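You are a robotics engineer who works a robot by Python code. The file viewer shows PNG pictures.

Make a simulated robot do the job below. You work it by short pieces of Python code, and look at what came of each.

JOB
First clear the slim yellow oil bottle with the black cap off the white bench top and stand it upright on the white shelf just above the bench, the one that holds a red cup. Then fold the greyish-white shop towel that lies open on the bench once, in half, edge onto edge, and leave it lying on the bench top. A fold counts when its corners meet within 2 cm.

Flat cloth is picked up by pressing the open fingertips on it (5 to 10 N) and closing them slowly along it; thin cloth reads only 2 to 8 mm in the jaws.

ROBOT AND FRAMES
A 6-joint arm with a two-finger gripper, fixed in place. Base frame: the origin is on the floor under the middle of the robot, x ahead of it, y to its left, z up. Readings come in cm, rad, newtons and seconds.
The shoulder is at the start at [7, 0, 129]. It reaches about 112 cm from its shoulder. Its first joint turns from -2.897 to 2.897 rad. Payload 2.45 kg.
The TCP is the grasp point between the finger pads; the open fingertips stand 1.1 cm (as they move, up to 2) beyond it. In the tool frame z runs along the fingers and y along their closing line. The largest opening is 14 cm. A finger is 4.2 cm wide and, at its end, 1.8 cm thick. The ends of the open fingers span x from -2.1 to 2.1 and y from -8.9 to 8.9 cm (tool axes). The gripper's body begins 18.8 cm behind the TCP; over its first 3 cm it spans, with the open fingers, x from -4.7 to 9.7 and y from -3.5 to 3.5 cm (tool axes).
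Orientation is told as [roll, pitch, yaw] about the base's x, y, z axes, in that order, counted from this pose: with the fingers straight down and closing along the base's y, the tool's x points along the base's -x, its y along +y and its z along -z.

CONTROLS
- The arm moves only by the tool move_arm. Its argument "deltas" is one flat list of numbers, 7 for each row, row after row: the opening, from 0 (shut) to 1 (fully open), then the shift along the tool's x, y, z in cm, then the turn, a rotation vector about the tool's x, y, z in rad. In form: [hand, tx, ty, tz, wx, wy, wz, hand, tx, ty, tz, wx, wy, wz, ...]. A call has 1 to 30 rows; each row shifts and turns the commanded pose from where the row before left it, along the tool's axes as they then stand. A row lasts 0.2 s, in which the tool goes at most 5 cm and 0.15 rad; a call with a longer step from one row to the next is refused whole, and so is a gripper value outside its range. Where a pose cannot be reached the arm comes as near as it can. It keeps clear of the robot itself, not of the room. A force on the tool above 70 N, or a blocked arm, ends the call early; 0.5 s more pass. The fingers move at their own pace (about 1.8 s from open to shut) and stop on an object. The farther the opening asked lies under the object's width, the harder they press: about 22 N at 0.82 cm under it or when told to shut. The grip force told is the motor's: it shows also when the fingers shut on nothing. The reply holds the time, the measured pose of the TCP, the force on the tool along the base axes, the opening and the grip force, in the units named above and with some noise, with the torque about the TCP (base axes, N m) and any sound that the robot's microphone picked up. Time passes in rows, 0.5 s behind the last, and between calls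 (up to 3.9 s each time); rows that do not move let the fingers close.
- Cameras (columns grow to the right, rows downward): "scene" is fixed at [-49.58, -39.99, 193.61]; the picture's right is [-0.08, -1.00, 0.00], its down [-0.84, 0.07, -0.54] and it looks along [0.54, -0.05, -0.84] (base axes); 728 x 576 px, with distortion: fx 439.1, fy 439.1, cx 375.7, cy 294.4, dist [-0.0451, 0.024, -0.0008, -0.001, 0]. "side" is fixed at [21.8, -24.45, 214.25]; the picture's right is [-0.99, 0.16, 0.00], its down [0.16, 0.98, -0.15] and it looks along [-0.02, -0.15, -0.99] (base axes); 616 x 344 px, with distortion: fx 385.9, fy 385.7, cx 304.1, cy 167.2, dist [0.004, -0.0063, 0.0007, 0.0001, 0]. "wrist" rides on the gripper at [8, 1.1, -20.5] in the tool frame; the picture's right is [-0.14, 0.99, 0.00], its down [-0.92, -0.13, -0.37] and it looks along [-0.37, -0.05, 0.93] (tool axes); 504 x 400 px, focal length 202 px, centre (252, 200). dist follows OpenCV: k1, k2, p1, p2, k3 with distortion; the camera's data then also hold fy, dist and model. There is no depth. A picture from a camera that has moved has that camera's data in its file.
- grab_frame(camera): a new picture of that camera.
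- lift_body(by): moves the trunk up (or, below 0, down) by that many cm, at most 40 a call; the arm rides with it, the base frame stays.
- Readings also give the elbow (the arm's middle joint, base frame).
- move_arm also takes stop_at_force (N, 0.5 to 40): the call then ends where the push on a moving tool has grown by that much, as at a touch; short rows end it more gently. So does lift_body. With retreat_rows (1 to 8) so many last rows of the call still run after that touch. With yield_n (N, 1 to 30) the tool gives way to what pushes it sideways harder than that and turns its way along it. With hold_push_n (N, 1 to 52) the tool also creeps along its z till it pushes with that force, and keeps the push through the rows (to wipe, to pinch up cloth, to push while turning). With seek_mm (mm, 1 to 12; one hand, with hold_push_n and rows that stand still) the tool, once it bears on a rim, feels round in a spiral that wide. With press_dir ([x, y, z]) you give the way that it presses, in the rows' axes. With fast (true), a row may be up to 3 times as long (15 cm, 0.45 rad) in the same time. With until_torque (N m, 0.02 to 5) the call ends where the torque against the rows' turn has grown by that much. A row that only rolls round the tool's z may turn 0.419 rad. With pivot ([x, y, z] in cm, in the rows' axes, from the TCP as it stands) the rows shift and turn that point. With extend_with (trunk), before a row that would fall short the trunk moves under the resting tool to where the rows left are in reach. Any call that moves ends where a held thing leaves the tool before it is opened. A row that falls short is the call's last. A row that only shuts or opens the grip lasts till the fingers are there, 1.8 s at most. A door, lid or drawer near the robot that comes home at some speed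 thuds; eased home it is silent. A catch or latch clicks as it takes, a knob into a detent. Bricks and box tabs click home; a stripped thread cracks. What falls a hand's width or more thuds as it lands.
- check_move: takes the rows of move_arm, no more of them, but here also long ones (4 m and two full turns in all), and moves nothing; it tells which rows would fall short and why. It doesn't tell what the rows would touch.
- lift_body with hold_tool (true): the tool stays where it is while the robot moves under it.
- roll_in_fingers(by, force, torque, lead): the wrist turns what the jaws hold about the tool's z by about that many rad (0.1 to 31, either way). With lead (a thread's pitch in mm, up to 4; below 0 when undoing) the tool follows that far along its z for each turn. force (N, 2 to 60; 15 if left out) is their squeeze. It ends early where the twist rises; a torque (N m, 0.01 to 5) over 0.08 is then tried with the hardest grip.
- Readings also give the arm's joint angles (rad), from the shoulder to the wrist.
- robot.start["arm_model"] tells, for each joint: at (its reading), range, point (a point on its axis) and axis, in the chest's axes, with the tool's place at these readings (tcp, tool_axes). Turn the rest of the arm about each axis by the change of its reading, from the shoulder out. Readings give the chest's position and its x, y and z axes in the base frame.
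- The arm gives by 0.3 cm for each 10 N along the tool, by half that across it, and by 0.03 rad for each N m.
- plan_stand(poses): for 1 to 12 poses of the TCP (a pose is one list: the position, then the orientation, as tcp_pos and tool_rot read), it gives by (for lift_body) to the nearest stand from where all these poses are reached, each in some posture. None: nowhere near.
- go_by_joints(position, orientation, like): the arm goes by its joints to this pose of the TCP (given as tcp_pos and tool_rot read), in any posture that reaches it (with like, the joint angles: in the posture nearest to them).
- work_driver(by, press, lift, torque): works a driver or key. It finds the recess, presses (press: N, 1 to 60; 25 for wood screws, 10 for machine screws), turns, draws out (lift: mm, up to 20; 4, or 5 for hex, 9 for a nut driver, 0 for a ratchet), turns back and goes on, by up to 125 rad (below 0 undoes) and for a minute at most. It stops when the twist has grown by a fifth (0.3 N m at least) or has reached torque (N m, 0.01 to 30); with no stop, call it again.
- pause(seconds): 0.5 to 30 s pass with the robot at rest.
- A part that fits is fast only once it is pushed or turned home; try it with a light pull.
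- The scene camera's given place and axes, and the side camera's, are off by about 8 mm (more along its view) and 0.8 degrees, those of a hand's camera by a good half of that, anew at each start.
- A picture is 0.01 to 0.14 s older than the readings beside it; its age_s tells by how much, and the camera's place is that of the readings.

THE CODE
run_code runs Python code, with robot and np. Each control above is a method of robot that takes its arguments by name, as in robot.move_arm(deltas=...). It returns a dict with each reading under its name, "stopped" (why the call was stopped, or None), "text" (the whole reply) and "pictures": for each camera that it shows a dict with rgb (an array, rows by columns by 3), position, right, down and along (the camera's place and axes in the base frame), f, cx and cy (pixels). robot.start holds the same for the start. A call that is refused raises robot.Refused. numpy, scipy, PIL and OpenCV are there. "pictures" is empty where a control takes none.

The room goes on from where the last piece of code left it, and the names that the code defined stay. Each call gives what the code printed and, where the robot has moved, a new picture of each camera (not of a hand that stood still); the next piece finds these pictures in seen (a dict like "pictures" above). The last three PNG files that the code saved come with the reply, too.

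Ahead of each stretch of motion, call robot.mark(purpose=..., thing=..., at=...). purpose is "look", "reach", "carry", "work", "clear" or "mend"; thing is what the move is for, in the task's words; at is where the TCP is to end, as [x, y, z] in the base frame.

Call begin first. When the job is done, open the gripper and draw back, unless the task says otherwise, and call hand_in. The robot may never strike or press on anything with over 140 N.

Request:
begin()

```text
The code runs in /workdir/runs/start0.
clock: 0.0
tcp_pos: [56.82, -14.32, 131.86]
tool_rot: [-0.001, 0.0, 0.0]
wrist_force: [0.1, 0.6, -0.1]
moment: [0.01, 0.03, -0.02]
opening: 13.99
gripper_force: 0.0
joint angles: [0.281, 0.234, 0.0, 1.566, 0.0, 1.344, -0.279]
elbow: [20.12, -3.53, 168.56]
trunk travel left (down, up): [-10.0, 13.0]
chest position: [3.98, 0.09, 129.03]
chest axes: [[1.0, -0.0002, 0.0], [0.0002, 1.0, 0.0], [0.0, 0.0, 1.0]]
at 0 s; pictures: scene, wrist, side
```

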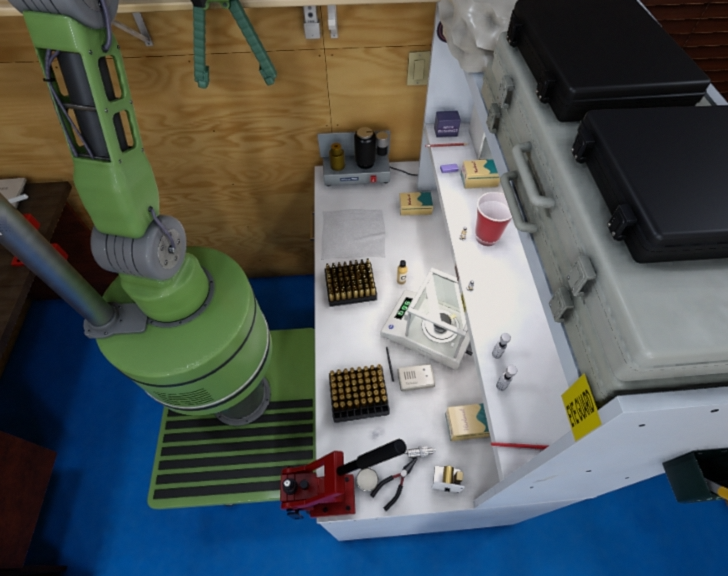

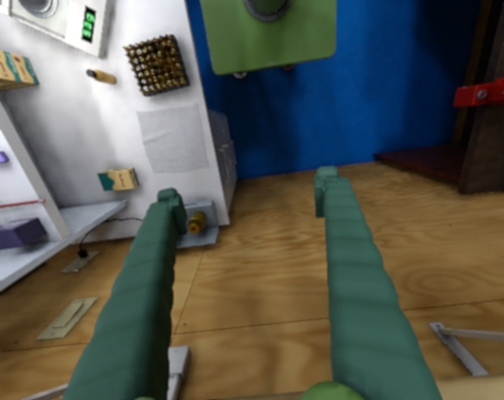

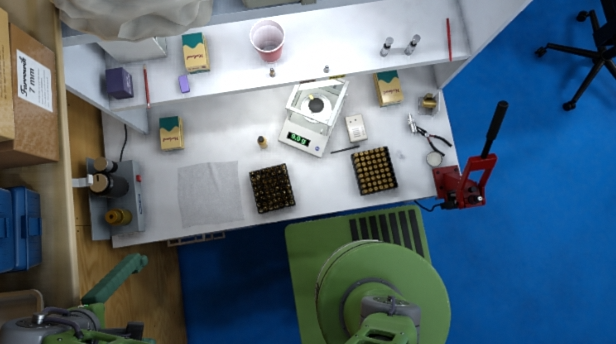

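```python
import numpy as np, cv2
from PIL import Image
s=robot.start
print({k:(v if k not in('pictures',) else None) for k,v in s.items()})
for k,p in s['pictures'].items():
    print(k,{a:b for a,b in p.items() if a!='rgb'})
P0=s['pictures']
def save(img,name,box=None,z=3):
    if box: img=img[box[1]:box[3],box[0]:box[2]]
    Image.fromarray(cv2.resize(np.ascontiguousarray(img),None,fx=z,fy=z,interpolation=cv2.INTER_CUBIC)).save(name)
save(P0['scene']['rgb'],'a.png',(300,90,560,360),4)
save(P0['side']['rgb'],'b.png',(80,0,380,260),4)
save(P0['wrist']['rgb'],'c.png',(0,0,260,260),4)
```

```text
{'stopped': None, 'text': 'clock: 0.0\ntcp_pos: [56.82, -14.32, 131.86]\ntool_rot: [-0.001, 0.0, 0.0]\nwrist_force: [0.1, 0.6, -0.1]\nmoment: [0.01, 0.03, -0.02]\nopening: 13.99\ngripper_force: 0.0\njoint angles: [0.281, 0.234, 0.0, 1.566, 0.0, 1.344, -0.279]\nelbow: [20.12, -3.53, 168.56]\ntrunk travel left (down, up): [-10.0, 13.0]\nchest position: [3.98, 0.09, 129.03]\nchest axes: [[1.0, -0.0002, 0.0], [0.0002, 1.0, 0.0], [0.0, 0.0, 1.0]]', 'clock': 0.0, 'tcp_pos': [56.82, -14.32, 131.86], 'tool_rot': [-0.001, 0.0, 0.0], 'wrist_force': [0.1, 0.6, -0.1], 'moment': [0.01, 0.03, -0.02], 'opening': 13.99, 'gripper_force': 0.0, 'joint angles': [0.281, 0.234, 0.0, 1.566, 0.0, 1.344, -0.279], 'elbow': [20.12, -3.53, 168.56], 'trunk travel left (down, up)': [-10.0, 13.0], 'chest position': [3.98, 0.09, 129.03], 'chest axes': [[1.0, -0.0002, 0.0], [0.0002, 1.0, 0.0], [0.0, 0.0, 1.0]], 'pictures': None, 'arm_model': {'at': [0.2803, 0.23318, 0.0, 1.56469, 0.0, 1.34373, -0.28013], 'range': [[-2.86234, 2.86234], [-1.46608, 2.05949], [0.0, 0.0], [0.03491, 2.56563], [-2.86234, 2.86234], [-2.00713, 2.00713], [-3.00197, 3.00197]], 'point': [[3.0, 0.0, -17.5], [3.0, 0.0, 0.0], [5.77, -0.8, 12.14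], [15.98, -3.74, 39.55], [28.35, -7.3, 40.68], [52.8, -14.34, 34.81], [52.8, -14.34, 27.81]], 'axis': [[0.0, 0.0, -1.0], [0.2766, 0.961, 0.0], [0.0, 0.0, 0.0], [0.2766, 0.961, 0.0], [0.9363, -0.2695, -0.2251], [0.2766, 0.961, -0.0001], [0.0, -0.0001, -1.0]], 'slides': [False, False, False, False, False, False, False], 'tcp': [52.8, -14.34, 2.81], 'tool_axes': [[-1.0, 0.0002, 0.0], [0.0002, 1.0, -0.0001], [0.0, -0.0001, -1.0]]}}
scene {'position': array([-49.58, -39.99, 193.61]), 'right': array([-0.0846, -0.9964,  0.    ]), 'down': array([-0.8393,  0.0712, -0.539 ]), 'along': array([ 0.5371, -0.0456, -0.8423]), 'f': 439.1, 'cx': 375.7, 'cy': 294.4, 'fy': 439.1, 'dist': array([-0.0451,  0.024 , -0.0008, -0.001 ,  0.    ]), 'model': 'radial', 'age_s': 0.053}
wrist {'position': array([ 48.71, -13.14, 152.3 ]), 'right': array([1.381e-01, 9.904e-01, 6.000e-04]), 'down': array([ 0.9204, -0.1286,  0.3691]), 'along': array([ 0.3657, -0.0504, -0.9294]), 'f': 202.2, 'cx': 252.0, 'cy': 200.0, 'age_s': 0.027}
side {'position': array([ 21.8 , -24.45, 214.25]), 'right': array([-0.9872,  0.1597,  0.    ]), 'down': array([ 0.1579,  0.9759, -0.1509]), 'along': array([-0.0241, -0.1489, -0.9886]), 'f': 385.9, 'cx': 304.1, 'cy': 167.2, 'fy': 385.7, 'dist': array([ 0.004 , -0.0063,  0.0007,  0.0001,  0.    ]), 'model': 'radial', 'age_s': 0.095}
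at 0 s; pictures: a.png, b.png, c.png
```

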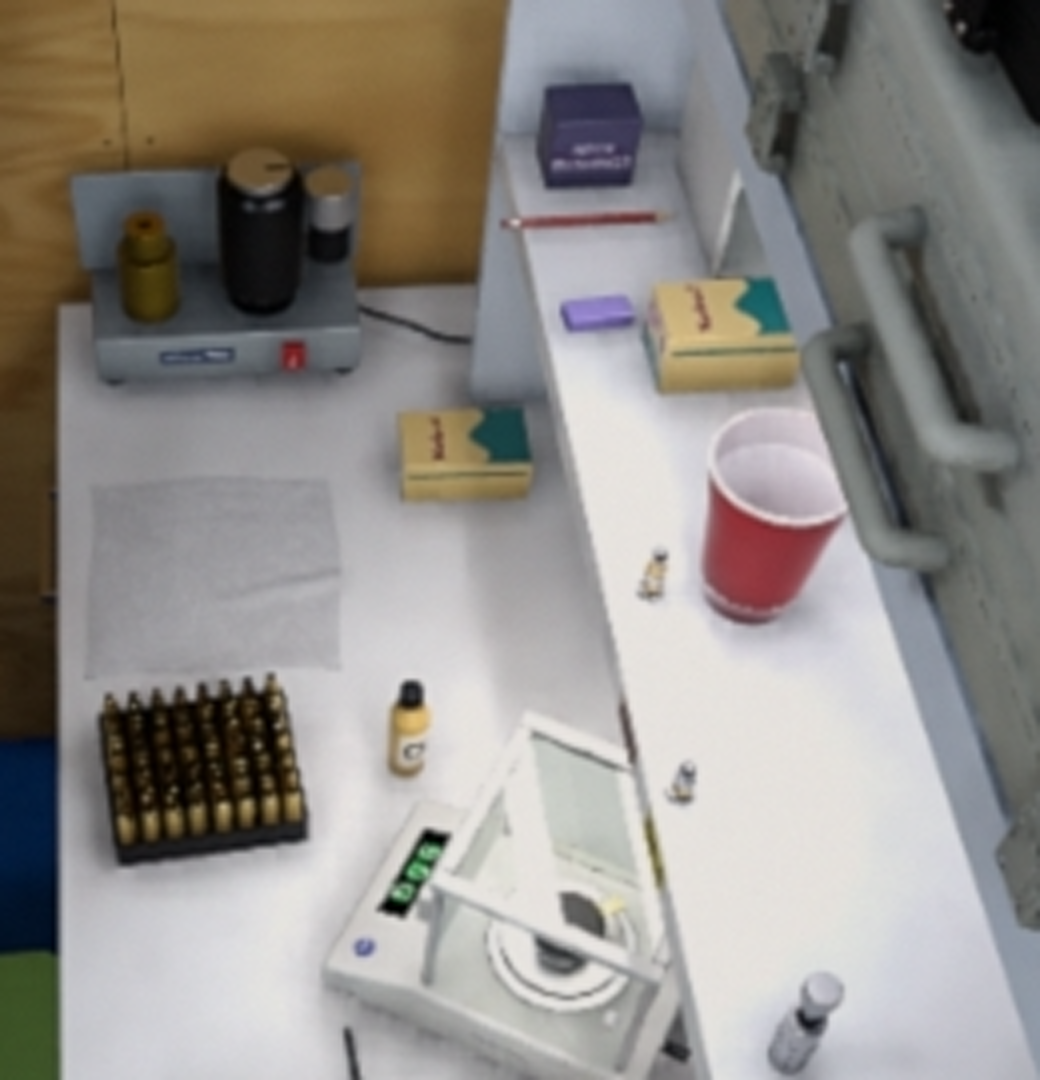

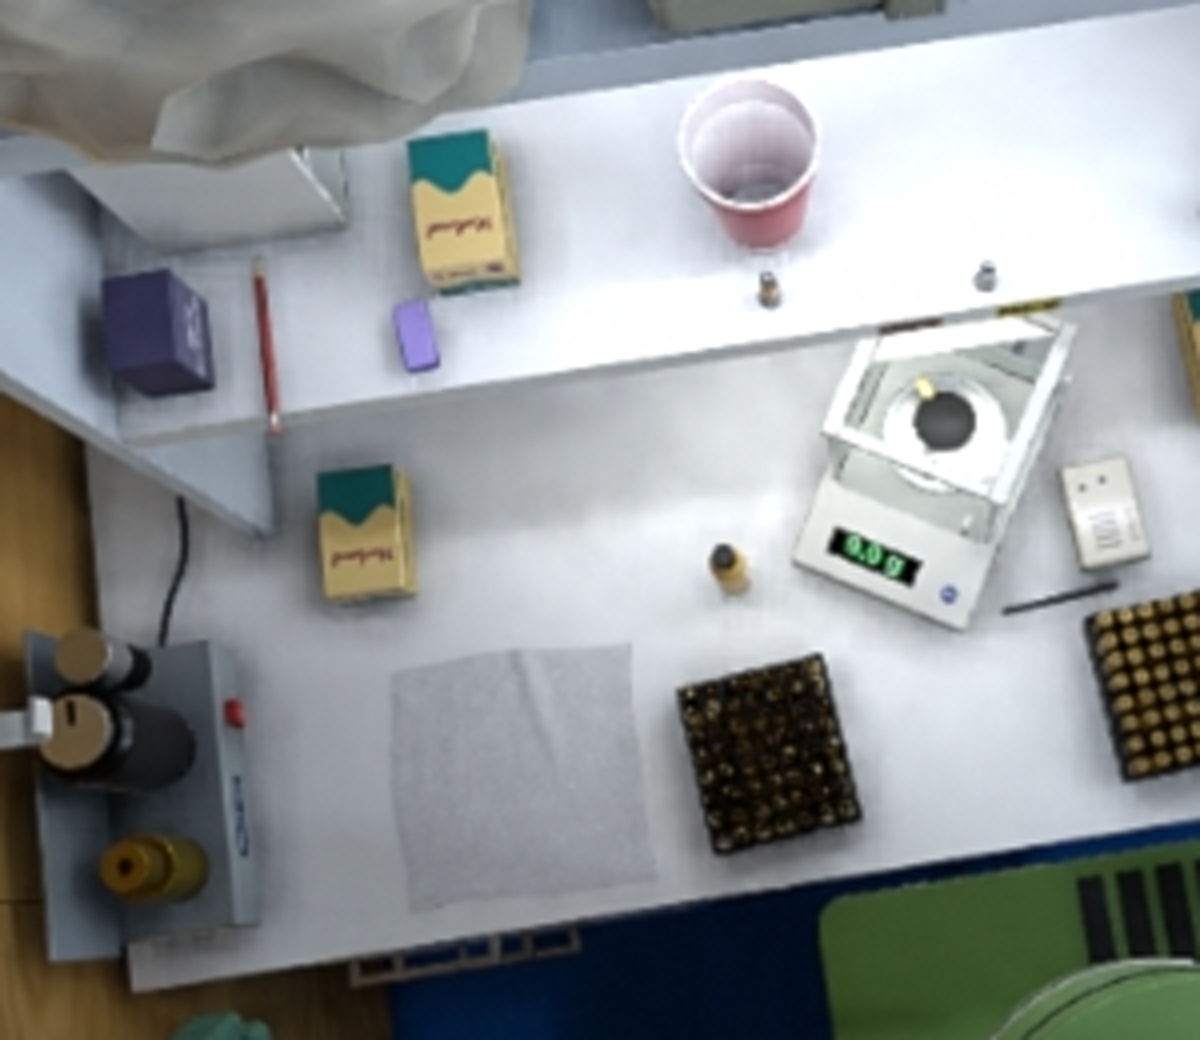

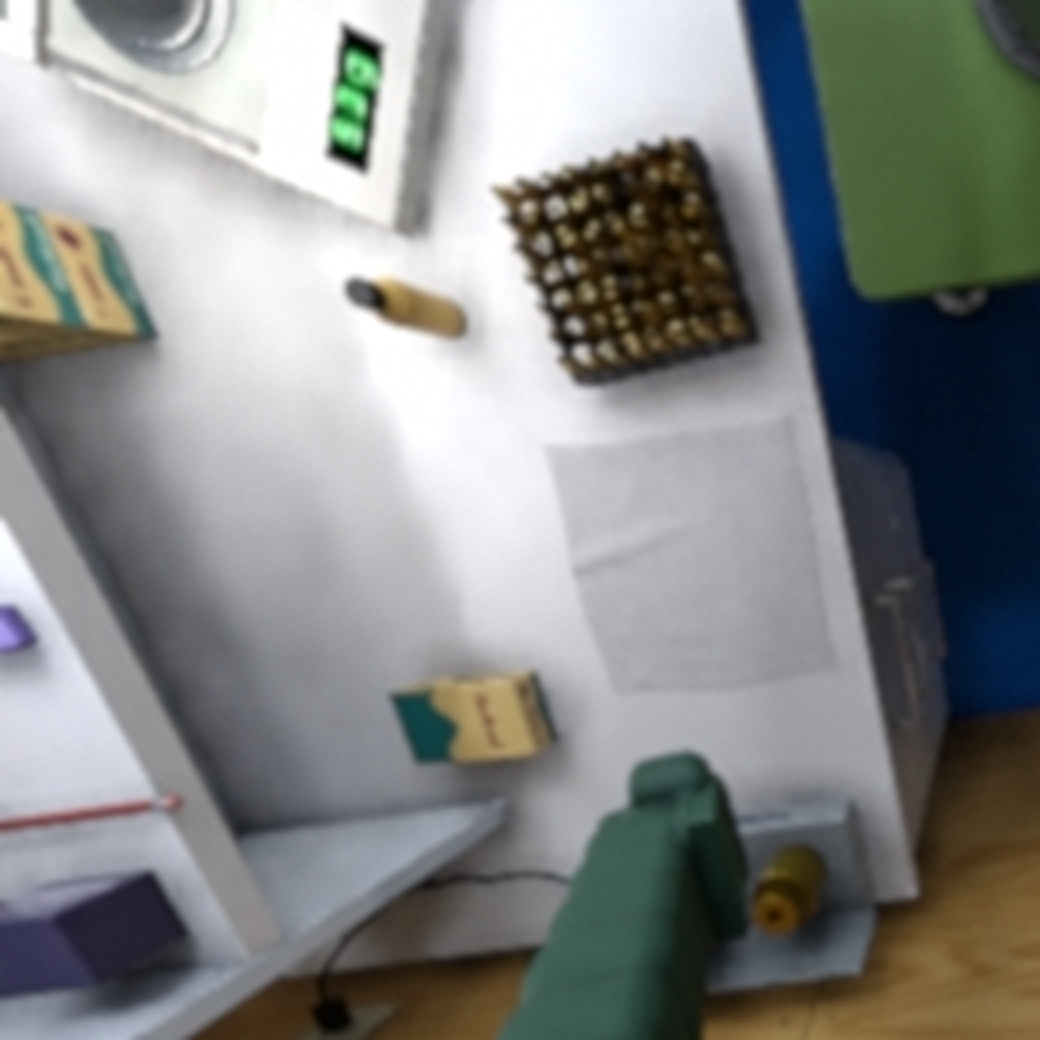

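```python
def ray(p,u,v):
    K=np.array([[p['f'],0,p['cx']],[0,p.get('fy',p['f']),p['cy']],[0,0,1]])
    d=p.get('dist',np.zeros(5))
    x,y=cv2.undistortPoints(np.array([[[u,v]]],float),K,np.array(d,float))[0,0]
    r=np.array(p['right'])*x+np.array(p['down'])*y+np.array(p['along'])
    return np.array(p['position'],float),r/np.linalg.norm(r)
def proj(p,X):
    X=np.atleast_2d(np.array(X,float))-p['position']
    R=np.array([p['right'],p['down'],p['along']])
    K=np.array([[p['f'],0,p['cx']],[0,p.get('fy',p['f']),p['cy']],[0,0,1]])
    return cv2.projectPoints(X@R.T,np.zeros(3),np.zeros(3),K,np.array(p.get('dist',np.zeros(5)),float))[0][:,0]
def tri(obs):
    A=np.zeros((3,3));b=np.zeros(3)
    for p,u,v in obs:
        o,d=ray(p,u,v);M=np.eye(3)-np.outer(d,d);A+=M;b+=M@o
    X=np.linalg.solve(A,b)
    return X,[np.round(proj(p,X)[0]-[u,v],1) for p,u,v in obs]
def onz(p,u,v,z):
    o,d=ray(p,u,v);return o+d*(z-o[2])/d[2]
def Z(x,y,ox,oy,z=4): return ((x+.5)/z-.5+ox,(y+.5)/z-.5+oy)
sc=lambda x,y:Z(x,y,300,90); sd=lambda x,y:Z(x,y,80,0); wr=lambda x,y:Z(x,y,0,0)
F={
'cap':dict(scene=sc(411,688),side=sd(723,555),wrist=wr(358,290)),
'tw_nearL':dict(scene=sc(85,679),side=sd(656,880),wrist=wr(793,416)),
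'tw_nearR':dict(scene=sc(340,669),side=sd(631,644),wrist=wr(548,447)),
'tw_farR':dict(scene=sc(329,479),side=sd(391,673),wrist=wr(618,692)),
'tw_farL':dict(scene=sc(92,487),side=sd(412,912),wrist=wr(836,669)),
'benchcorner':dict(scene=sc(59,305),side=sd(133,991),wrist=wr(917,897)),
'pencil_end':dict(scene=sc(505,224),side=sd(275,432),wrist=wr(181,802)),
'brass_top':dict(scene=sc(144,222),side=sd(125,868),wrist=wr(773,915)),
'panel_foot':dict(scene=sc(472,393),side=sd(272,534),wrist=wr(505,802)),
'cuprim':dict(scene=sc(780,466),side=sd(750,143)),
'eraser':dict(scene=sc(597,308),side=sd(415,333)),
'scale_btn':dict(scene=sc(364,947),side=sd(949,594)),
'wt1':dict(scene=sc(652,590),side=sd(769,297)),
'wt2':dict(scene=sc(682,793),side=sd(986,281)),
'redsw':dict(scene=sc(293,354),side=sd(235,713)),
'blackpot':dict(scene=sc(260,170),side=sd(75,733)),
'scalepost':dict(scene=sc(438,880),side=sd(828,430)),
'scalepost2':dict(scene=sc(528,716),side=sd(862,337)),
'shelfcorner':dict(scene=sc(500,133),side=sd(122,437)),
}
for n,o in F.items():
    X,r=tri([(P0[c],*uv) for c,uv in o.items()]);print(n,X.round(1),r)
```

```text
cap [ 30.7 -55.6  86.7] [array([ 2. , -2.9]), array([3. , 0.1]), array([3.5, 1.6])]
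tw_nearL [ 41.6 -30.   76.1] [array([ 2.2, -2.1]), array([ 2.9, -0.1]), array([2.3, 1.2])]
tw_nearR [ 41.  -51.4  76.1] [array([ 2. , -2.5]), array([ 2.7, -0. ]), array([2.6, 0.9])]
tw_farR [ 62.7 -52.3  76. ] [array([ 1.5, -2.1]), array([ 2.9, -0.3]), array([2.1, 0.9])]
tw_farL [ 63.3 -30.9  76.1] [array([ 1.8, -1.8]), array([ 2.6, -0.7]), array([2.4, 0.7])]
benchcorner [ 89.  -28.   75.1] [array([ 1.6, -1.2]), array([ 2.1, -0.5]), array([1.8, 0.3])]
pencil_end [ 60.1 -65.2 105.9] [array([ 1.5, -3.3]), array([ 3.3, -0.2]), array([4.4, 0.2])]
brass_top [ 80.7 -37.3  91.3] [array([ 1.5, -1.9]), array([ 3. , -0.8]), array([2.5, 0.6])]
panel_foot [ 71.8 -66.6  76.9] [array([ 1.3, -2.1]), array([ 2.8, -0.2]), array([2.1, 0.6])]
cuprim [ 23.5 -76.  115.6] [array([ 2.8, -1.3]), array([0.7, 2.8])]
eraser [ 50.3 -70.9 104.9] [array([ 2.1, -1. ]), array([0.7, 2.2])]
scale_btn [ 12.7 -50.4  77.9] [array([ 2.2, -0.7]), array([0.6, 1.8])]
wt1 [ 24.1 -70.1 103.7] [array([ 2.1, -0.9]), array([0.6, 2. ])]
wt2 [  7.8 -68.7 103.8] [array([ 2.1, -0.8]), array([0.5, 1.9])]
redsw [ 77.5 -50.2  76.9] [array([ 1.4, -0.5]), array([0.6, 1.5])]
blackpot [ 83.5 -47.7  93.4] [array([ 1. , -0.4]), array([0.5, 1.2])]
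scalepost [ 19.6 -61.5  79.5] [array([17.4, -8.9]), array([ 7.2, 15.2])]
scalepost2 [ 17.  -63.5 102. ] [array([12.3, -5.7]), array([ 4. , 11.1])]
shelfcorner [ 72.9 -67.  103.8] [array([ 1.5, -0.8]), array([0.7, 1.8])]
at 0 s; pictures: none, as the robot has not moved
```

```python
save(P0['scene']['rgb'],'a.png',(400,0,728,520),2.5)
save(P0['scene']['rgb'],'b.png',(160,0,310,110),6)
save(P0['side']['rgb'],'c.png',(0,0,616,344),2.5)
```

```text
at 0 s; pictures: a.png, b.png, c.png
```

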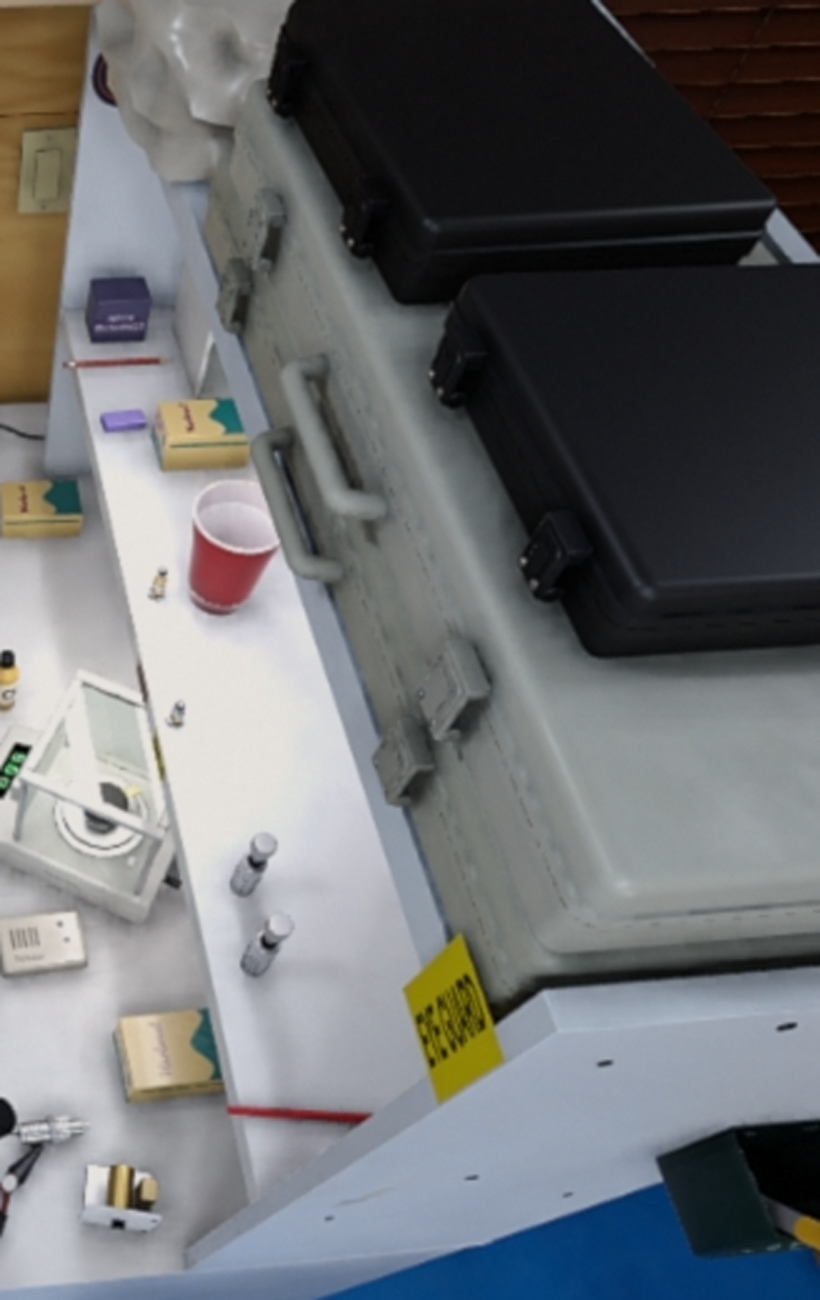

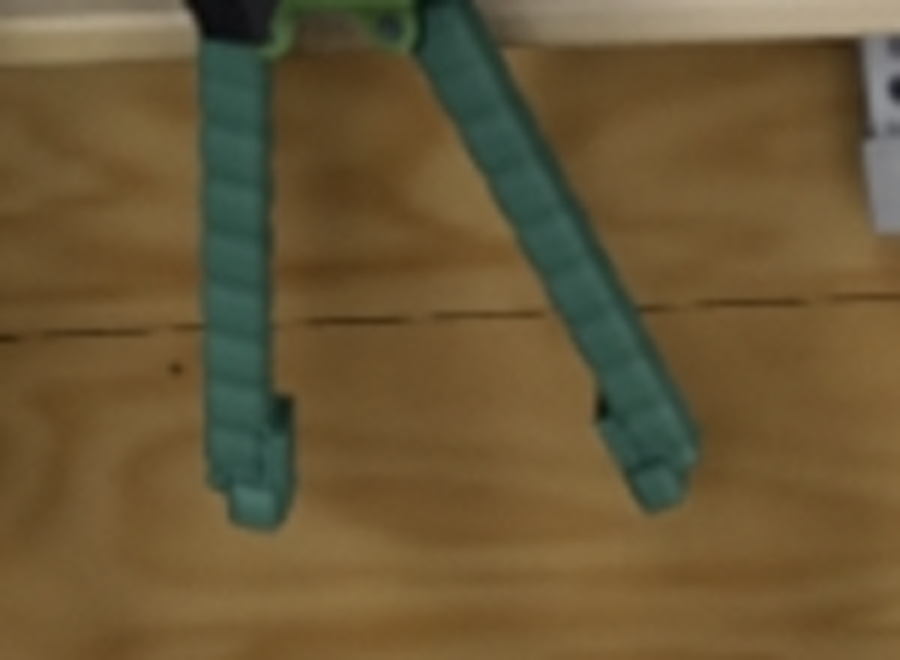

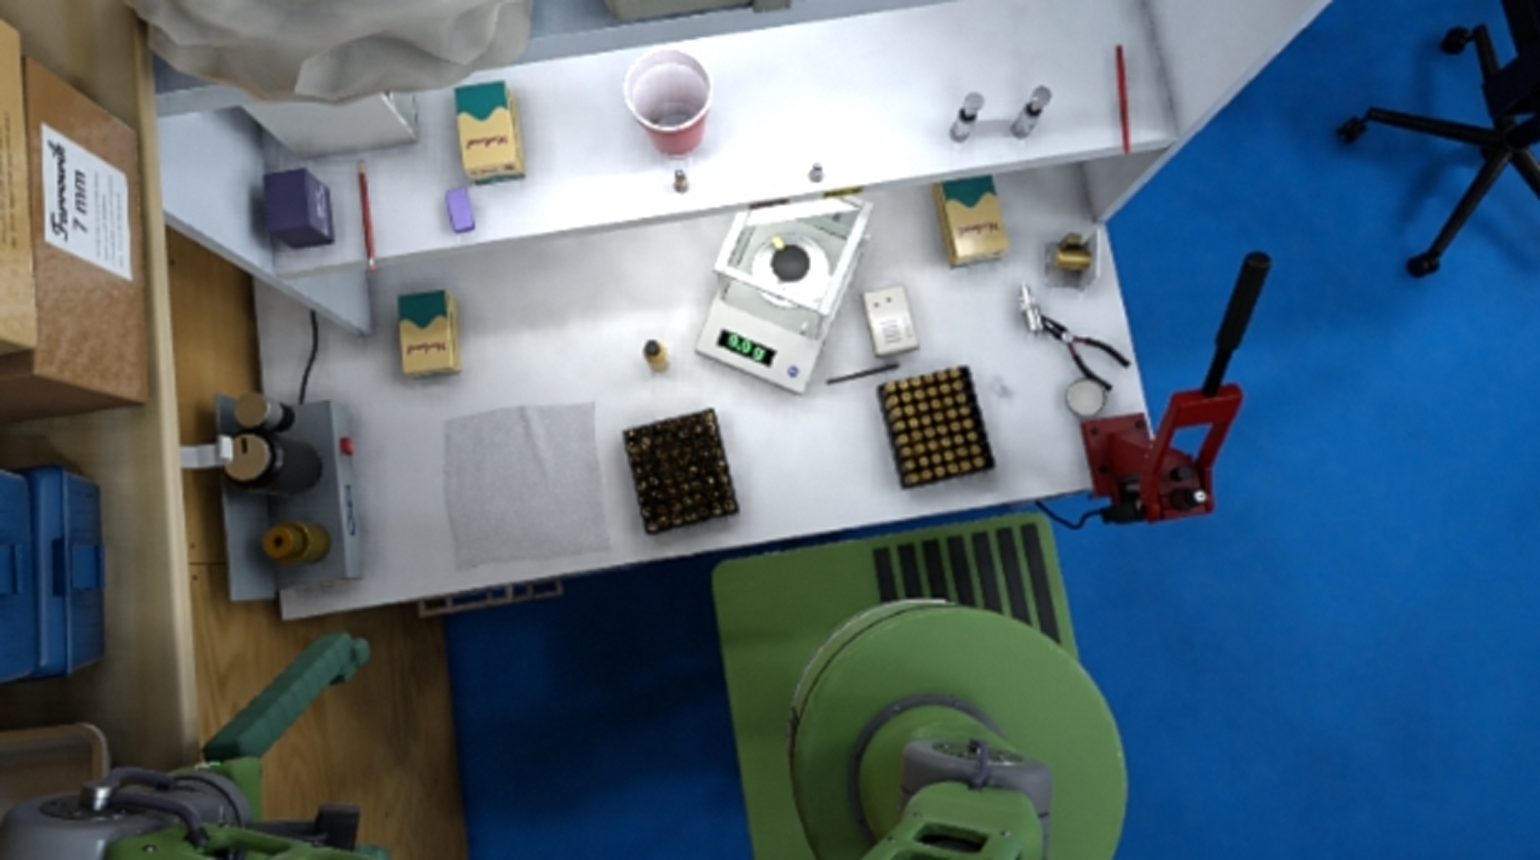

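```python
from scipy.optimize import least_squares
from scipy.spatial.transform import Rotation as Rot
R0=np.diag([-1.,1,-1])
def Rtool(rpy): return Rot.from_euler('xyz',rpy).as_matrix()@R0
def adj(p,d):
    q=dict(p);R=np.array([p['right'],p['down'],p['along']]).T
    R2=R@Rot.from_rotvec(d[3:]).as_matrix()
    q['position']=np.array(p['position'])+R@d[:3];q['right'],q['down'],q['along']=R2.T
    return q
for k in('scalepost','scalepost2'):F.pop(k,None)
views={'scene':(P0['scene'],0),'side':(P0['side'],1),'wrist':(P0['wrist'],2)}
known={}
# fingertips
ft=lambda x,y:Z(x,y,160,0,6)
F['ftL']=dict(scene=ft(258,522));F['ftR']=dict(scene=ft(662,502),side=Z(362,652,0,0,2.5))
known['ftL']=(np.array([56.82,-14.32+7.9,130.7]),0.6);known['ftR']=(np.array([56.82,-14.32-7.9,130.7]),0.6)
def BA(F,views,known,flat=(),verbose=True):
    names=list(F)
    X0=[known[n][0] if n in known else tri([(views[c][0],*uv) for c,uv in F[n].items()])[0] for n in names]
    sig=np.array([[.5,.5,.8,.009,.009,.009]]*2+[[.3,.3,.4,.005,.005,.005]])
    def res(x):
        d=x[:18].reshape(3,6);X=x[19:].reshape(-1,3);r=[(d/sig).ravel()]
        V={k:adj(p,d[i]) for k,(p,i) in views.items()}
        for n,Xn in zip(names,X):
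            for c,uv in F[n].items(): r.append((proj(V[c],Xn)[0]-uv)/0.5)
            if n in known:r.append((Xn-known[n][0])/known[n][1])
            if n in flat:r.append([(Xn[2]-x[18])/0.15])
        r.append([(x[18]-76)/10])
        return np.concatenate(r)
    o=least_squares(res,np.r_[np.zeros(18),76,np.ravel(X0)],loss='soft_l1')
    d=o.x[:18].reshape(3,6);X=dict(zip(names,o.x[19:].reshape(-1,3)))
    V={k:adj(p,d[i]) for k,(p,i) in views.items()}
    if verbose:
        print(d.round(3),o.x[18])
        for n in names:print(n,X[n].round(1),{c:tuple((proj(V[c],X[n])[0]-uv).round(1).tolist()) for c,uv in F[n].items()})
    return d,X,V
flat=['tw_nearL','tw_nearR','tw_farR','tw_farL']
D,X,V=BA(F,views,known,flat)
def lineint(a,b):
    # a,b: (cam,uv1,uv2) image lines of same 3D line
    ns=[];ds=[]
    for p,u1,u2 in(a,b):
        o,d1=ray(p,*u1);_,d2=ray(p,*u2);n=np.cross(d1,d2);n/=np.linalg.norm(n);ns.append(n);ds.append(n@o)
    p,u1,u2=a
    out=[]
    for u in(u1,u2):
        o,d=ray(p,*u);out.append((o+d*(ds[1]-ns[1]@o)/(ns[1]@d)).round(1))
    return out
s2=lambda x,y:Z(x,y,400,0,2.5); d2=lambda x,y:Z(x,y,0,0,2.5)
print('shelf front',lineint((V['scene'],s2(75,380),s2(250,1190)),(V['side'],d2(280,274),d2(1170,146))))
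print('upper shelf front bottom',lineint((V['scene'],s2(190,270),s2(420,960)),(V['side'],d2(520,64),d2(960,5))))
print('wall shelf',lineint((V['side'],d2(140,50),d2(197,740)),(V['scene'],(130,8),(430,0))))
print('latch',tri([(V['scene'],*s2(398,800)),(V['side'],*d2(775,10))]))
```

```text
[[ 0.311 -0.369 -0.311  0.003  0.005 -0.004]
 [ 0.059  0.033  0.078  0.001  0.005  0.006]
 [ 0.179  0.074  0.377 -0.004  0.001  0.002]] 76.13056788288083
cap [ 30.8 -55.9  86.5] {'scene': (-0.1, -0.1), 'side': (0.2, -0.1), 'wrist': (0.0, 0.1)}
tw_nearL [ 41.7 -30.3  76.1] {'scene': (0.2, -0.2), 'side': (0.4, 0.0), 'wrist': (0.1, 0.1)}
tw_nearR [ 41.1 -51.7  76.1] {'scene': (-0.1, -0.2), 'side': (-0.0, -0.1), 'wrist': (-0.0, -0.1)}
tw_farR [ 62.8 -52.7  76.1] {'scene': (-0.3, 0.2), 'side': (0.0, -0.1), 'wrist': (-0.2, 0.2)}
tw_farL [ 63.5 -31.2  76.2] {'scene': (0.1, 0.1), 'side': (-0.0, -0.3), 'wrist': (0.5, 0.0)}
benchcorner [ 88.5 -28.4  76. ] {'scene': (0.0, 0.0), 'side': (-0.3, 0.2), 'wrist': (-0.2, -0.4)}
pencil_end [ 60.2 -65.6 105.9] {'scene': (-0.1, -0.1), 'side': (-0.1, -0.2), 'wrist': (0.1, -0.2)}
brass_top [ 80.5 -37.6  91.7] {'scene': (-0.1, -0.0), 'side': (0.1, -0.1), 'wrist': (0.1, 0.2)}
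panel_foot [ 71.8 -67.   76.9] {'scene': (-0.4, 0.5), 'side': (-0.3, -0.0), 'wrist': (-0.4, 0.1)}
cuprim [ 22.7 -75.7 117.4] {'scene': (0.5, -0.2), 'side': (0.1, 0.7)}
eraser [ 49.  -70.7 107. ] {'scene': (0.3, -0.1), 'side': (0.1, 0.4)}
scale_btn [ 12.1 -50.6  80.1] {'scene': (0.0, -0.0), 'side': (0.0, 0.1)}
wt1 [ 23.2 -69.9 105.7] {'scene': (-0.0, 0.0), 'side': (-0.0, -0.0)}
wt2 [  7.2 -68.6 105.7] {'scene': (-0.3, 0.1), 'side': (-0.1, -0.3)}
redsw [ 75.6 -50.6  79.8] {'scene': (0.2, -0.1), 'side': (0.0, 0.2)}
blackpot [ 81.4 -48.   95.9] {'scene': (-0.1, 0.0), 'side': (-0.0, -0.1)}
shelfcorner [ 71.  -66.9 106.2] {'scene': (0.1, -0.0), 'side': (0.0, 0.1)}
ftL [ 56.6  -6.1 130.5] {'scene': (0.0, -0.0)}
ftR [ 55.6 -23.  131.1] {'scene': (-0.1, 0.2), 'side': (-0.2, 0.0)}
shelf front [array([ 54.9, -65.8, 107.8]), array([-34.7, -67.8,  98.9])]
upper shelf front bottom [array([ 26.9, -67.1, 141.4]), array([-27.6, -72. , 131.1])]
wall shelf [array([ 61. , -70. , 146.6]), array([ 60.3, -19.4, 147.3])]
latch (array([  6.28868217, -98.64808215,  88.6400098 ]), [array([ 5.6, -2.3]), array([1.1, 4.9])])
at 0 s; pictures: none, as the robot has not moved
```

```python
def ony(p,u,v,y):
    o,d=ray(p,u,v);return o+d*(y-o[1])/d[1]
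def onx(p,u,v,x):
    o,d=ray(p,u,v);return o+d*(x-o[0])/d[0]
S,Dd,W=V['scene'],V['side'],V['wrist']
print('near panel foot',tri([(S,*s2(187,1258)),(Dd,*d2(1098,222))]))
print('shelf near corner',tri([(S,*s2(255,1195)),(Dd,*d2(1172,146))]))
print('red stick end',tri([(S,*s2(229,1110)),(Dd,*d2(1126,151))]))
print('shelf front scene z105',onz(S,*s2(75,380),105.3),onz(S,*s2(250,1150),105.3))
print('shelf front wrist',onz(W,*wr(0,520),105.3),onz(W,*wr(245,950),105.3), ony(W,*wr(0,400),-66.3))
for u in[(520,64),(960,5),(165,115)]:print('upper side',ony(Dd,*d2(*u),-66.7),ony(Dd,*d2(*u),-70))
for u in[(190,270),(420,960)]:print('upper scene',ony(S,*s2(*u),-66.7),ony(S,*s2(*u),-70))
print('panel top',ony(S,*s2(548,990),-66.7))
print('scale corner',tri([(S,*sc(420,800)),(Dd,*sd(795,557)),(W,*wr(392,226))]))
print('scale post',tri([(S,*sc(528,716)),(Dd,*sd(828,430))]), tri([(S,*sc(438,880)),(Dd,*sd(1000,500))]))
print('tray tip',tri([(S,*sc(272,676)),(Dd,*sd(682,692)),(W,*wr(563,364))]))
print('tray corners',[onz(Dd,*sd(*u),79).round(1) for u in[(679,690),(821,654),(861,817),(718,854)]])
print('bottle base',onz(S,*sc(407,764),76.1),onz(Dd,*sd(735,581),76.1),onz(W,*wr(454,322),76.1))
print('shelf box',[onz(Dd,*sd(*u),105.3).round(1) for u in[(520,282),(440,293)]],onz(S,*sc(660,392),105.3),onz(S,*sc(793,385),105.3))
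print('wall shelf',lineint((Dd,d2(140,50),d2(197,740)),(W,(400,384),(504,375))))
save(P0['scene']['rgb'],'a.png',(385,250,420,295),20)
save(P0['wrist']['rgb'],'b.png',(75,55,130,95),16)
save(P0['wrist']['rgb'],'c.png',(0,150,504,400),2.5)
```

```text
near panel foot (array([-36.95681049, -66.39983721,  76.3912104 ]), [array([-0.7,  0.2]), array([-0.1, -0.5])])
shelf near corner (array([-36.0093937 , -66.08804173, 104.29808801]), [array([-2.1,  0.6]), array([-0.3, -1.4])])
red stick end (array([-29.69855454, -65.46070868, 105.71254818]), [array([-0.3,  0.1]), array([-0. , -0.2])])
shelf front scene z105 [ 57.97133948 -66.54507088 105.3       ] [-32.77641788 -66.60921621 105.3       ]
shelf front wrist [ 43.48995341 -67.54916469 105.3       ] [ 70.96420583 -67.65193181 105.3       ] [ 37.5785998  -66.3        103.23132385]
upper side [ 33.78051204 -66.7        142.35187853] [ 34.71985951 -70.         136.74656322]
upper side [ -2.30580866 -66.7        141.03881633] [ -4.18301789 -70.         135.33101581]
upper side [ 61.63933445 -66.7        142.91252169] [ 64.75307797 -70.         137.35096488]
upper scene [ 25.67111461 -66.7        142.21284493] [ 35.06731014 -70.         135.72753455]
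upper scene [-31.24088358 -66.7        141.59894404] [-28.96201967 -70.         135.03686012]
panel top [-36.37163574 -66.7        151.34705076]
scale corner (array([ 25.15756771, -56.39803561,  79.28965117]), [array([-0. ,  0.2]), array([-0.2,  0.1]), array([-0.2, -0.1])])
scale post (array([ 20.48281709, -62.23251461,  96.21235641]), [array([-0.3,  0.1]), array([-0.1, -0.2])]) (array([  8.02895908, -54.40859058,  96.00908858]), [array([-0.3,  0.1]), array([-0.1, -0.2])])
tray tip (array([ 36.38935795, -45.61657522,  81.84788477]), [array([-0.1, -0.1]), array([ 0.4, -0. ]), array([0. , 0.4])])
tray corners [array([ 37.1, -46.3,  79. ]), array([ 24.2, -47.4,  79. ]), array([ 23. , -32.6,  79. ]), array([ 35.8, -31.5,  79. ])]
bottle base [ 30.87652035 -56.22934997  76.1       ] [ 30.91122231 -55.86678705  76.1       ] [ 31.09604641 -56.00699016  76.1       ]
shelf box [array([ 41.3, -74.3, 105.3]), array([ 47.2, -74.4, 105.3])] [ 41.76781336 -74.19395774 105.3       ] [ 41.78848826 -83.98414653 105.3       ]
wall shelf [array([ 61. , -69.9, 146.8]), array([ 60.7, -19.4, 146.8])]
at 0 s; pictures: a.png, b.png, c.png
```

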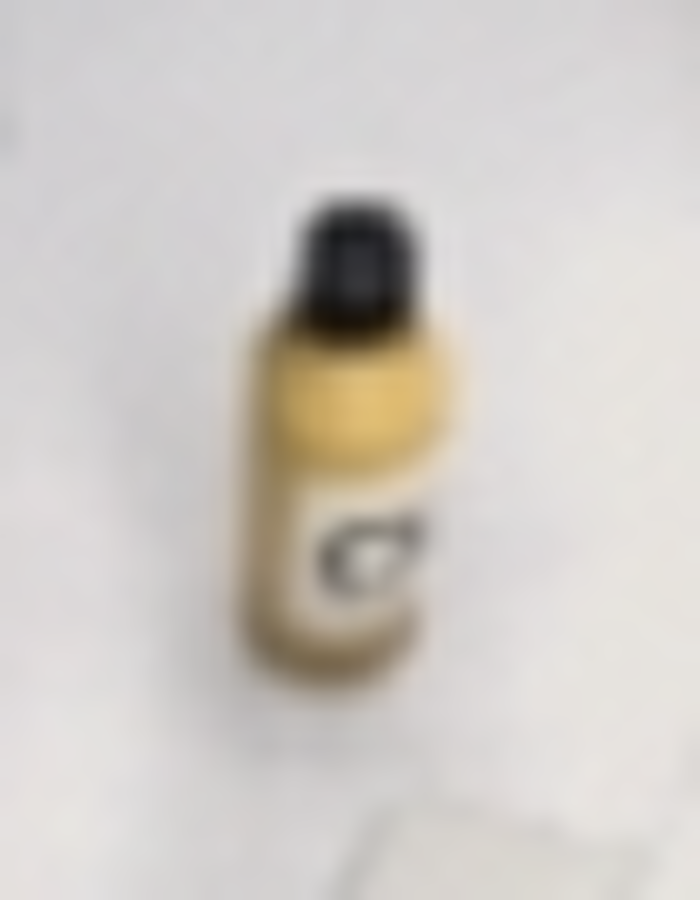

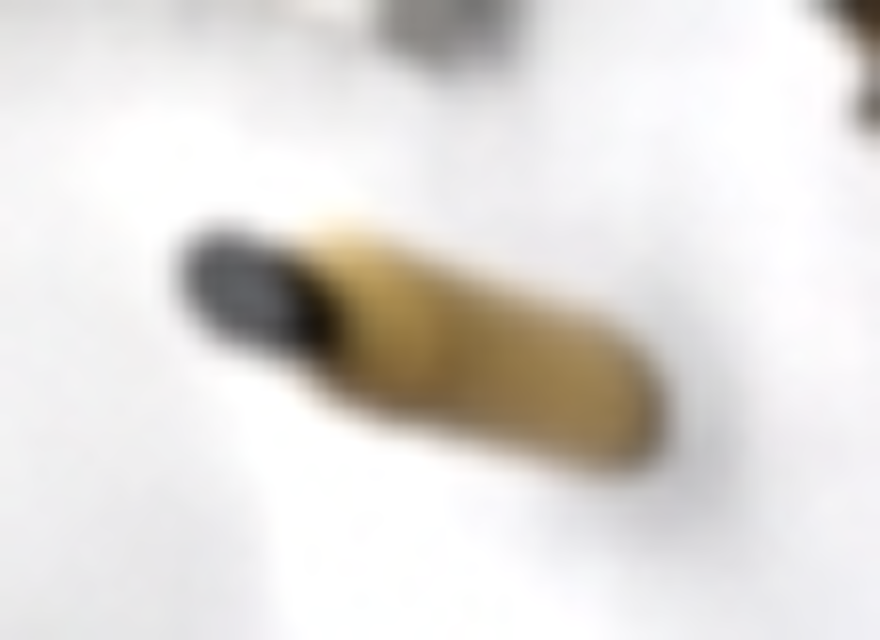

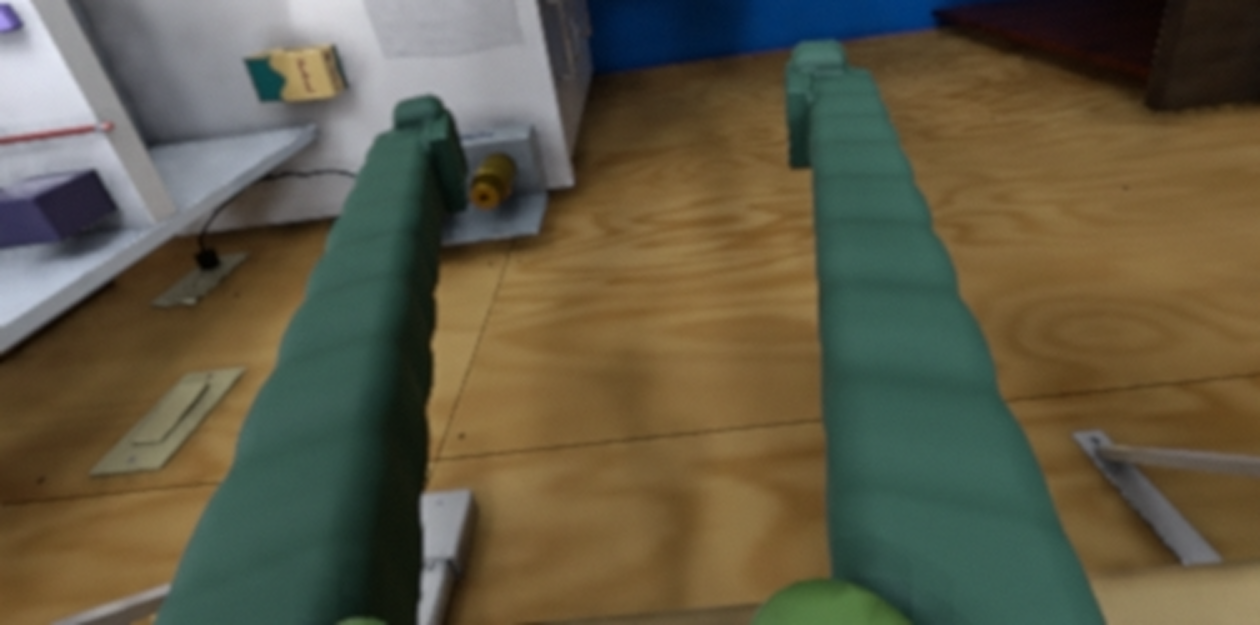

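```python
from scipy.spatial.transform import Slerp
from scipy.interpolate import CubicSpline, PchipInterpolator
am=s['arm_model'];CH=np.array(s['chest position'])
def fk(q,ch=None):
    ch=CH if ch is None else ch
    R=np.eye(3);t=np.zeros(3);pts=[]
    for i in range(7):
        a=np.array(am['axis'][i]);p=np.array(am['point'][i]);pts.append(R@p+t+ch)
        if i==2:continue
        Ri=Rot.from_rotvec(a/np.linalg.norm(a)*(q[i]-am['at'][i])).as_matrix()
        t=t+R@(p-Ri@p);R=R@Ri
    return R@np.array(am['tcp'])+t+ch,R@np.array(am['tool_axes']).T,pts
def ik(p,R,q0):
    idx=[0,1,3,4,5,6]
    def f(x):
        q=np.zeros(7);q[idx]=x;pp,RR,_=fk(q)
        return np.r_[pp-p,30*Rot.from_matrix(RR@R.T).as_rotvec()]
    o=least_squares(f,np.array(q0)[idx]);q=np.zeros(7);q[idx]=o.x;return q
Rz=lambda a:Rot.from_euler('z',a,degrees=True).as_matrix()
Rx=lambda a:Rot.from_euler('x',a,degrees=True).as_matrix()
Ry=lambda a:Rot.from_euler('y',a,degrees=True).as_matrix()
def rpy(R):return Rot.from_matrix(R@R0).as_euler('xyz')
cur=dict(p=np.array(s['tcp_pos']),R=Rtool([0,0,0]),g=1.0,q=np.array(s['joint angles']))
def ease(n,a=0.25):
    t=(np.arange(n)+.5)/n;v=np.minimum(1,np.minimum(t,1-t)/a+0.08);return np.cumsum(v)/v.sum()
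def path(pts,R1,g1,n,rw=(0,1),gw=(0,1),a=0.25):
    pts=np.array([cur['p']]+[np.array(p,float) for p in pts])
    L=np.r_[0,np.cumsum(np.linalg.norm(np.diff(pts,axis=0),axis=1)+1e-6)];L/=L[-1]
    sp=CubicSpline(L,pts,bc_type='natural')
    sl=Slerp([0,1],Rot.from_matrix([cur['R'],R1]))
    out=[]
    for u in ease(n,a):
        u=min(u,1.)
        out.append((sp(u),sl(np.clip((u-rw[0])/(rw[1]-rw[0]),0,1)).as_matrix(),cur['g']+(g1-cur['g'])*np.clip((u-gw[0])/(gw[1]-gw[0]),0,1)))
    return out
def rows(P):
    p,R=cur['p'],cur['R'];d=[]
    for p1,R1,g in P:
        d+=[float(np.clip(g,0,1)),*(R.T@(p1-p)),*Rot.from_matrix(R.T@R1).as_rotvec()];p,R=p1,R1
    return [float(x) for x in d]
def preview(P,every=1):
    d=np.array(rows(P)).reshape(-1,7)
    print('max step',np.linalg.norm(d[:,1:4],axis=1).max().round(2),np.linalg.norm(d[:,4:],axis=1).max().round(3))
    q=cur['q']
    for i,(p,R,g) in enumerate(P):
        q=ik(p,R,q);pts=fk(q)[2]
        if i%every==0 or i==len(P)-1:print(i,p.round(1),'q',q[[0,1,3,4,5,6]].round(2),'el',pts[3].round(0),'wr',pts[5].round(0),'cam',(p+R@[8,1.1,-20.5]).round(0),round(g,2))
    return q
def go(P,**kw):
    global last
    r=robot.move_arm(deltas=rows(P),**kw);last=r
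    cur['g']=P[-1][2];cur['q']=np.array(r['joint angles'])
    if r['stopped'] or kw.get('hold_push_n'):
        cur['p']=np.array(r['tcp_pos']);cur['R']=P[-1][1] if np.linalg.norm(Rot.from_matrix(Rtool(r['tool_rot']).T@P[-1][1]).as_rotvec())<0.02 else Rtool(r['tool_rot'])
    else: cur['p'],cur['R']=P[-1][0].copy(),P[-1][1]
    print(r['text']);print('cmd',cur['p'].round(2),rpy(cur['R']).round(3))
    return r
np.set_printoptions(suppress=True,linewidth=170)
Rg=Rx(-45)@Rz(-90)@R0
G=np.array([30.9,-56.0,82.2])
pre=G-Rg[:,2]*10
P=path([[50,-21,123],[35,-40,100],pre],Rg,6/14,20,gw=(0.2,0.9))
q=preview(P)
print(robot.check_move(deltas=rows(P))['text'])
for p in [G,[31,-55,95],[33,-57,112],[34.5,-65,114],[34.5,-73,111.4]]:
    q=ik(np.array(p),Rg,q);print(p,q.round(2),fk(q)[2][3].round(0),fk(q)[2][5].round(0))
```

```text
max step 3.88 0.109
0 [ 56.5 -14.7 131.4] q [ 0.29  0.22  1.59 -0.    1.32 -0.27] el [ 20.  -4. 169.] wr [ 56. -14. 163.] cam [ 48. -13. 152.] 1.0
1 [ 55.7 -15.4 130.4] q [ 0.3   0.2   1.65 -0.02  1.27 -0.24] el [ 19.  -4. 169.] wr [ 55. -15. 162.] cam [ 47. -13. 151.] 1.0
2 [ 54.5 -16.6 128.9] q [ 0.32  0.17  1.73 -0.03  1.19 -0.2 ] el [ 17.  -3. 169.] wr [ 53. -15. 161.] cam [ 46. -14. 149.] 1.0
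3 [ 52.9 -18.1 126.8] q [ 0.34  0.13  1.83 -0.06  1.09 -0.14] el [ 16.  -3. 170.] wr [ 51. -16. 159.] cam [ 44. -14. 146.] 1.0
4 [ 51.  -20.  124.2] q [ 0.37  0.1   1.95 -0.1   0.96 -0.05] el [ 14.  -3. 170.] wr [ 48. -16. 156.] cam [ 42. -14. 143.] 1.0
5 [ 49.  -22.1 121.6] q [ 0.41  0.07  2.07 -0.15  0.83  0.05] el [ 13.  -3. 170.] wr [ 45. -16. 153.] cam [ 40. -15. 140.] 0.96
6 [ 47.  -24.1 119. ] q [ 0.45  0.06  2.17 -0.22  0.7   0.17] el [ 13.  -3. 170.] wr [ 43. -17. 150.] cam [ 38. -15. 137.] 0.91
7 [ 45.  -26.3 116.4] q [ 0.49  0.07  2.26 -0.33  0.57  0.33] el [ 13.  -3. 170.] wr [ 40. -17. 147.] cam [ 36. -16. 134.] 0.86
8 [ 43.2 -28.4 113.8] q [ 0.53  0.09  2.34 -0.49  0.44  0.54] el [ 14.  -4. 170.] wr [ 38. -18. 144.] cam [ 34. -16. 130.] 0.81
9 [ 41.4 -30.6 111.2] q [ 0.57  0.13  2.41 -0.78  0.33  0.89] el [ 15.  -5. 170.] wr [ 36. -19. 140.] cam [ 33. -17. 127.] 0.76
10 [ 39.6 -32.8 108.5] q [ 0.61  0.2   2.46 -1.26  0.27  1.44] el [ 17.  -7. 169.] wr [ 34. -19. 137.] cam [ 32. -18. 123.] 0.7
11 [ 38.  -35.1 105.8] q [ 0.65  0.28  2.49 -1.81  0.3   2.06] el [ 19.  -9. 168.] wr [ 33. -20. 134.] cam [ 31. -19. 120.] 0.65
12 [ 36.5 -37.4 103.1] q [ 0.69  0.38  2.51 -2.17  0.39  2.49] el [ 22. -12. 166.] wr [ 32. -21. 130.] cam [ 31. -20. 116.] 0.6
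13 [ 35.2 -39.7 100.4] q [ 0.73  0.49  2.51 -2.36  0.51  2.76] el [ 24. -15. 164.] wr [ 31. -22. 126.] cam [ 31. -22. 112.] 0.55
14 [ 33.9 -42.   97.6] q [ 0.76  0.61  2.48 -2.44  0.63  2.93] el [ 27. -19. 161.] wr [ 31. -23. 123.] cam [ 31. -23. 109.] 0.5
15 [ 32.9 -44.4  94.8] q [ 0.79  0.72  2.44 -2.48  0.73  3.06] el [ 29. -22. 158.] wr [ 31. -24. 119.] cam [ 31. -25. 105.] 0.45
16 [ 32.  -46.2  92.5] q [ 0.81  0.81  2.4  -2.48  0.79  3.14] el [ 30. -24. 155.] wr [ 31. -25. 116.] cam [ 31. -26. 102.] 0.43
17 [ 31.5 -47.6  90.9] q [ 0.82  0.88  2.36 -2.48  0.83  3.19] el [ 30. -25. 153.] wr [ 31. -25. 114.] cam [ 32. -28. 100.] 0.43
18 [ 31.1 -48.5  89.8] q [ 0.83  0.92  2.33 -2.47  0.86  3.22] el [ 31. -26. 151.] wr [ 31. -26. 113.] cam [ 32. -28.  99.] 0.43
19 [ 30.9 -48.9  89.3] q [ 0.83  0.94  2.32 -2.47  0.87  3.24] el [ 31. -26. 151.] wr [ 31. -26. 112.] cam [ 32. -29.  98.] 0.43
would fall short: row 16, 17, 18, 20 (row 16: joint 6 at its end (1 is at the shoulder); short by 0.8 cm and 0.017 rad; another posture of the arm reaches the last pose; with extend_with the robot looks for a place from which the rows are in reach)
[ 30.9 -56.   82.2] [ 0.95  1.12  0.    2.07 -2.55  0.83  3.18] [ 30. -32. 143.] [ 31. -33. 105.]
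[31, -55, 95] [ 0.93  0.79  0.    2.25 -2.43  0.7   3.05] [ 26. -26. 155.] [ 31. -32. 118.]
[33, -57, 112] [ 0.92  0.41  0.    2.2  -1.86  0.46  2.38] [ 19. -16. 166.] [ 33. -34. 135.]
[34.5, -65, 114] [ 1.    0.49  0.    1.96 -1.6   0.39  2.03] [ 20. -19. 164.] [ 34. -42. 137.]
[34.5, -73, 111.4] [ 1.07  0.66  0.    1.74 -1.51  0.35  1.87] [ 21. -25. 160.] [ 34. -50. 134.]
at 0 s; pictures: scene, wrist, side
```

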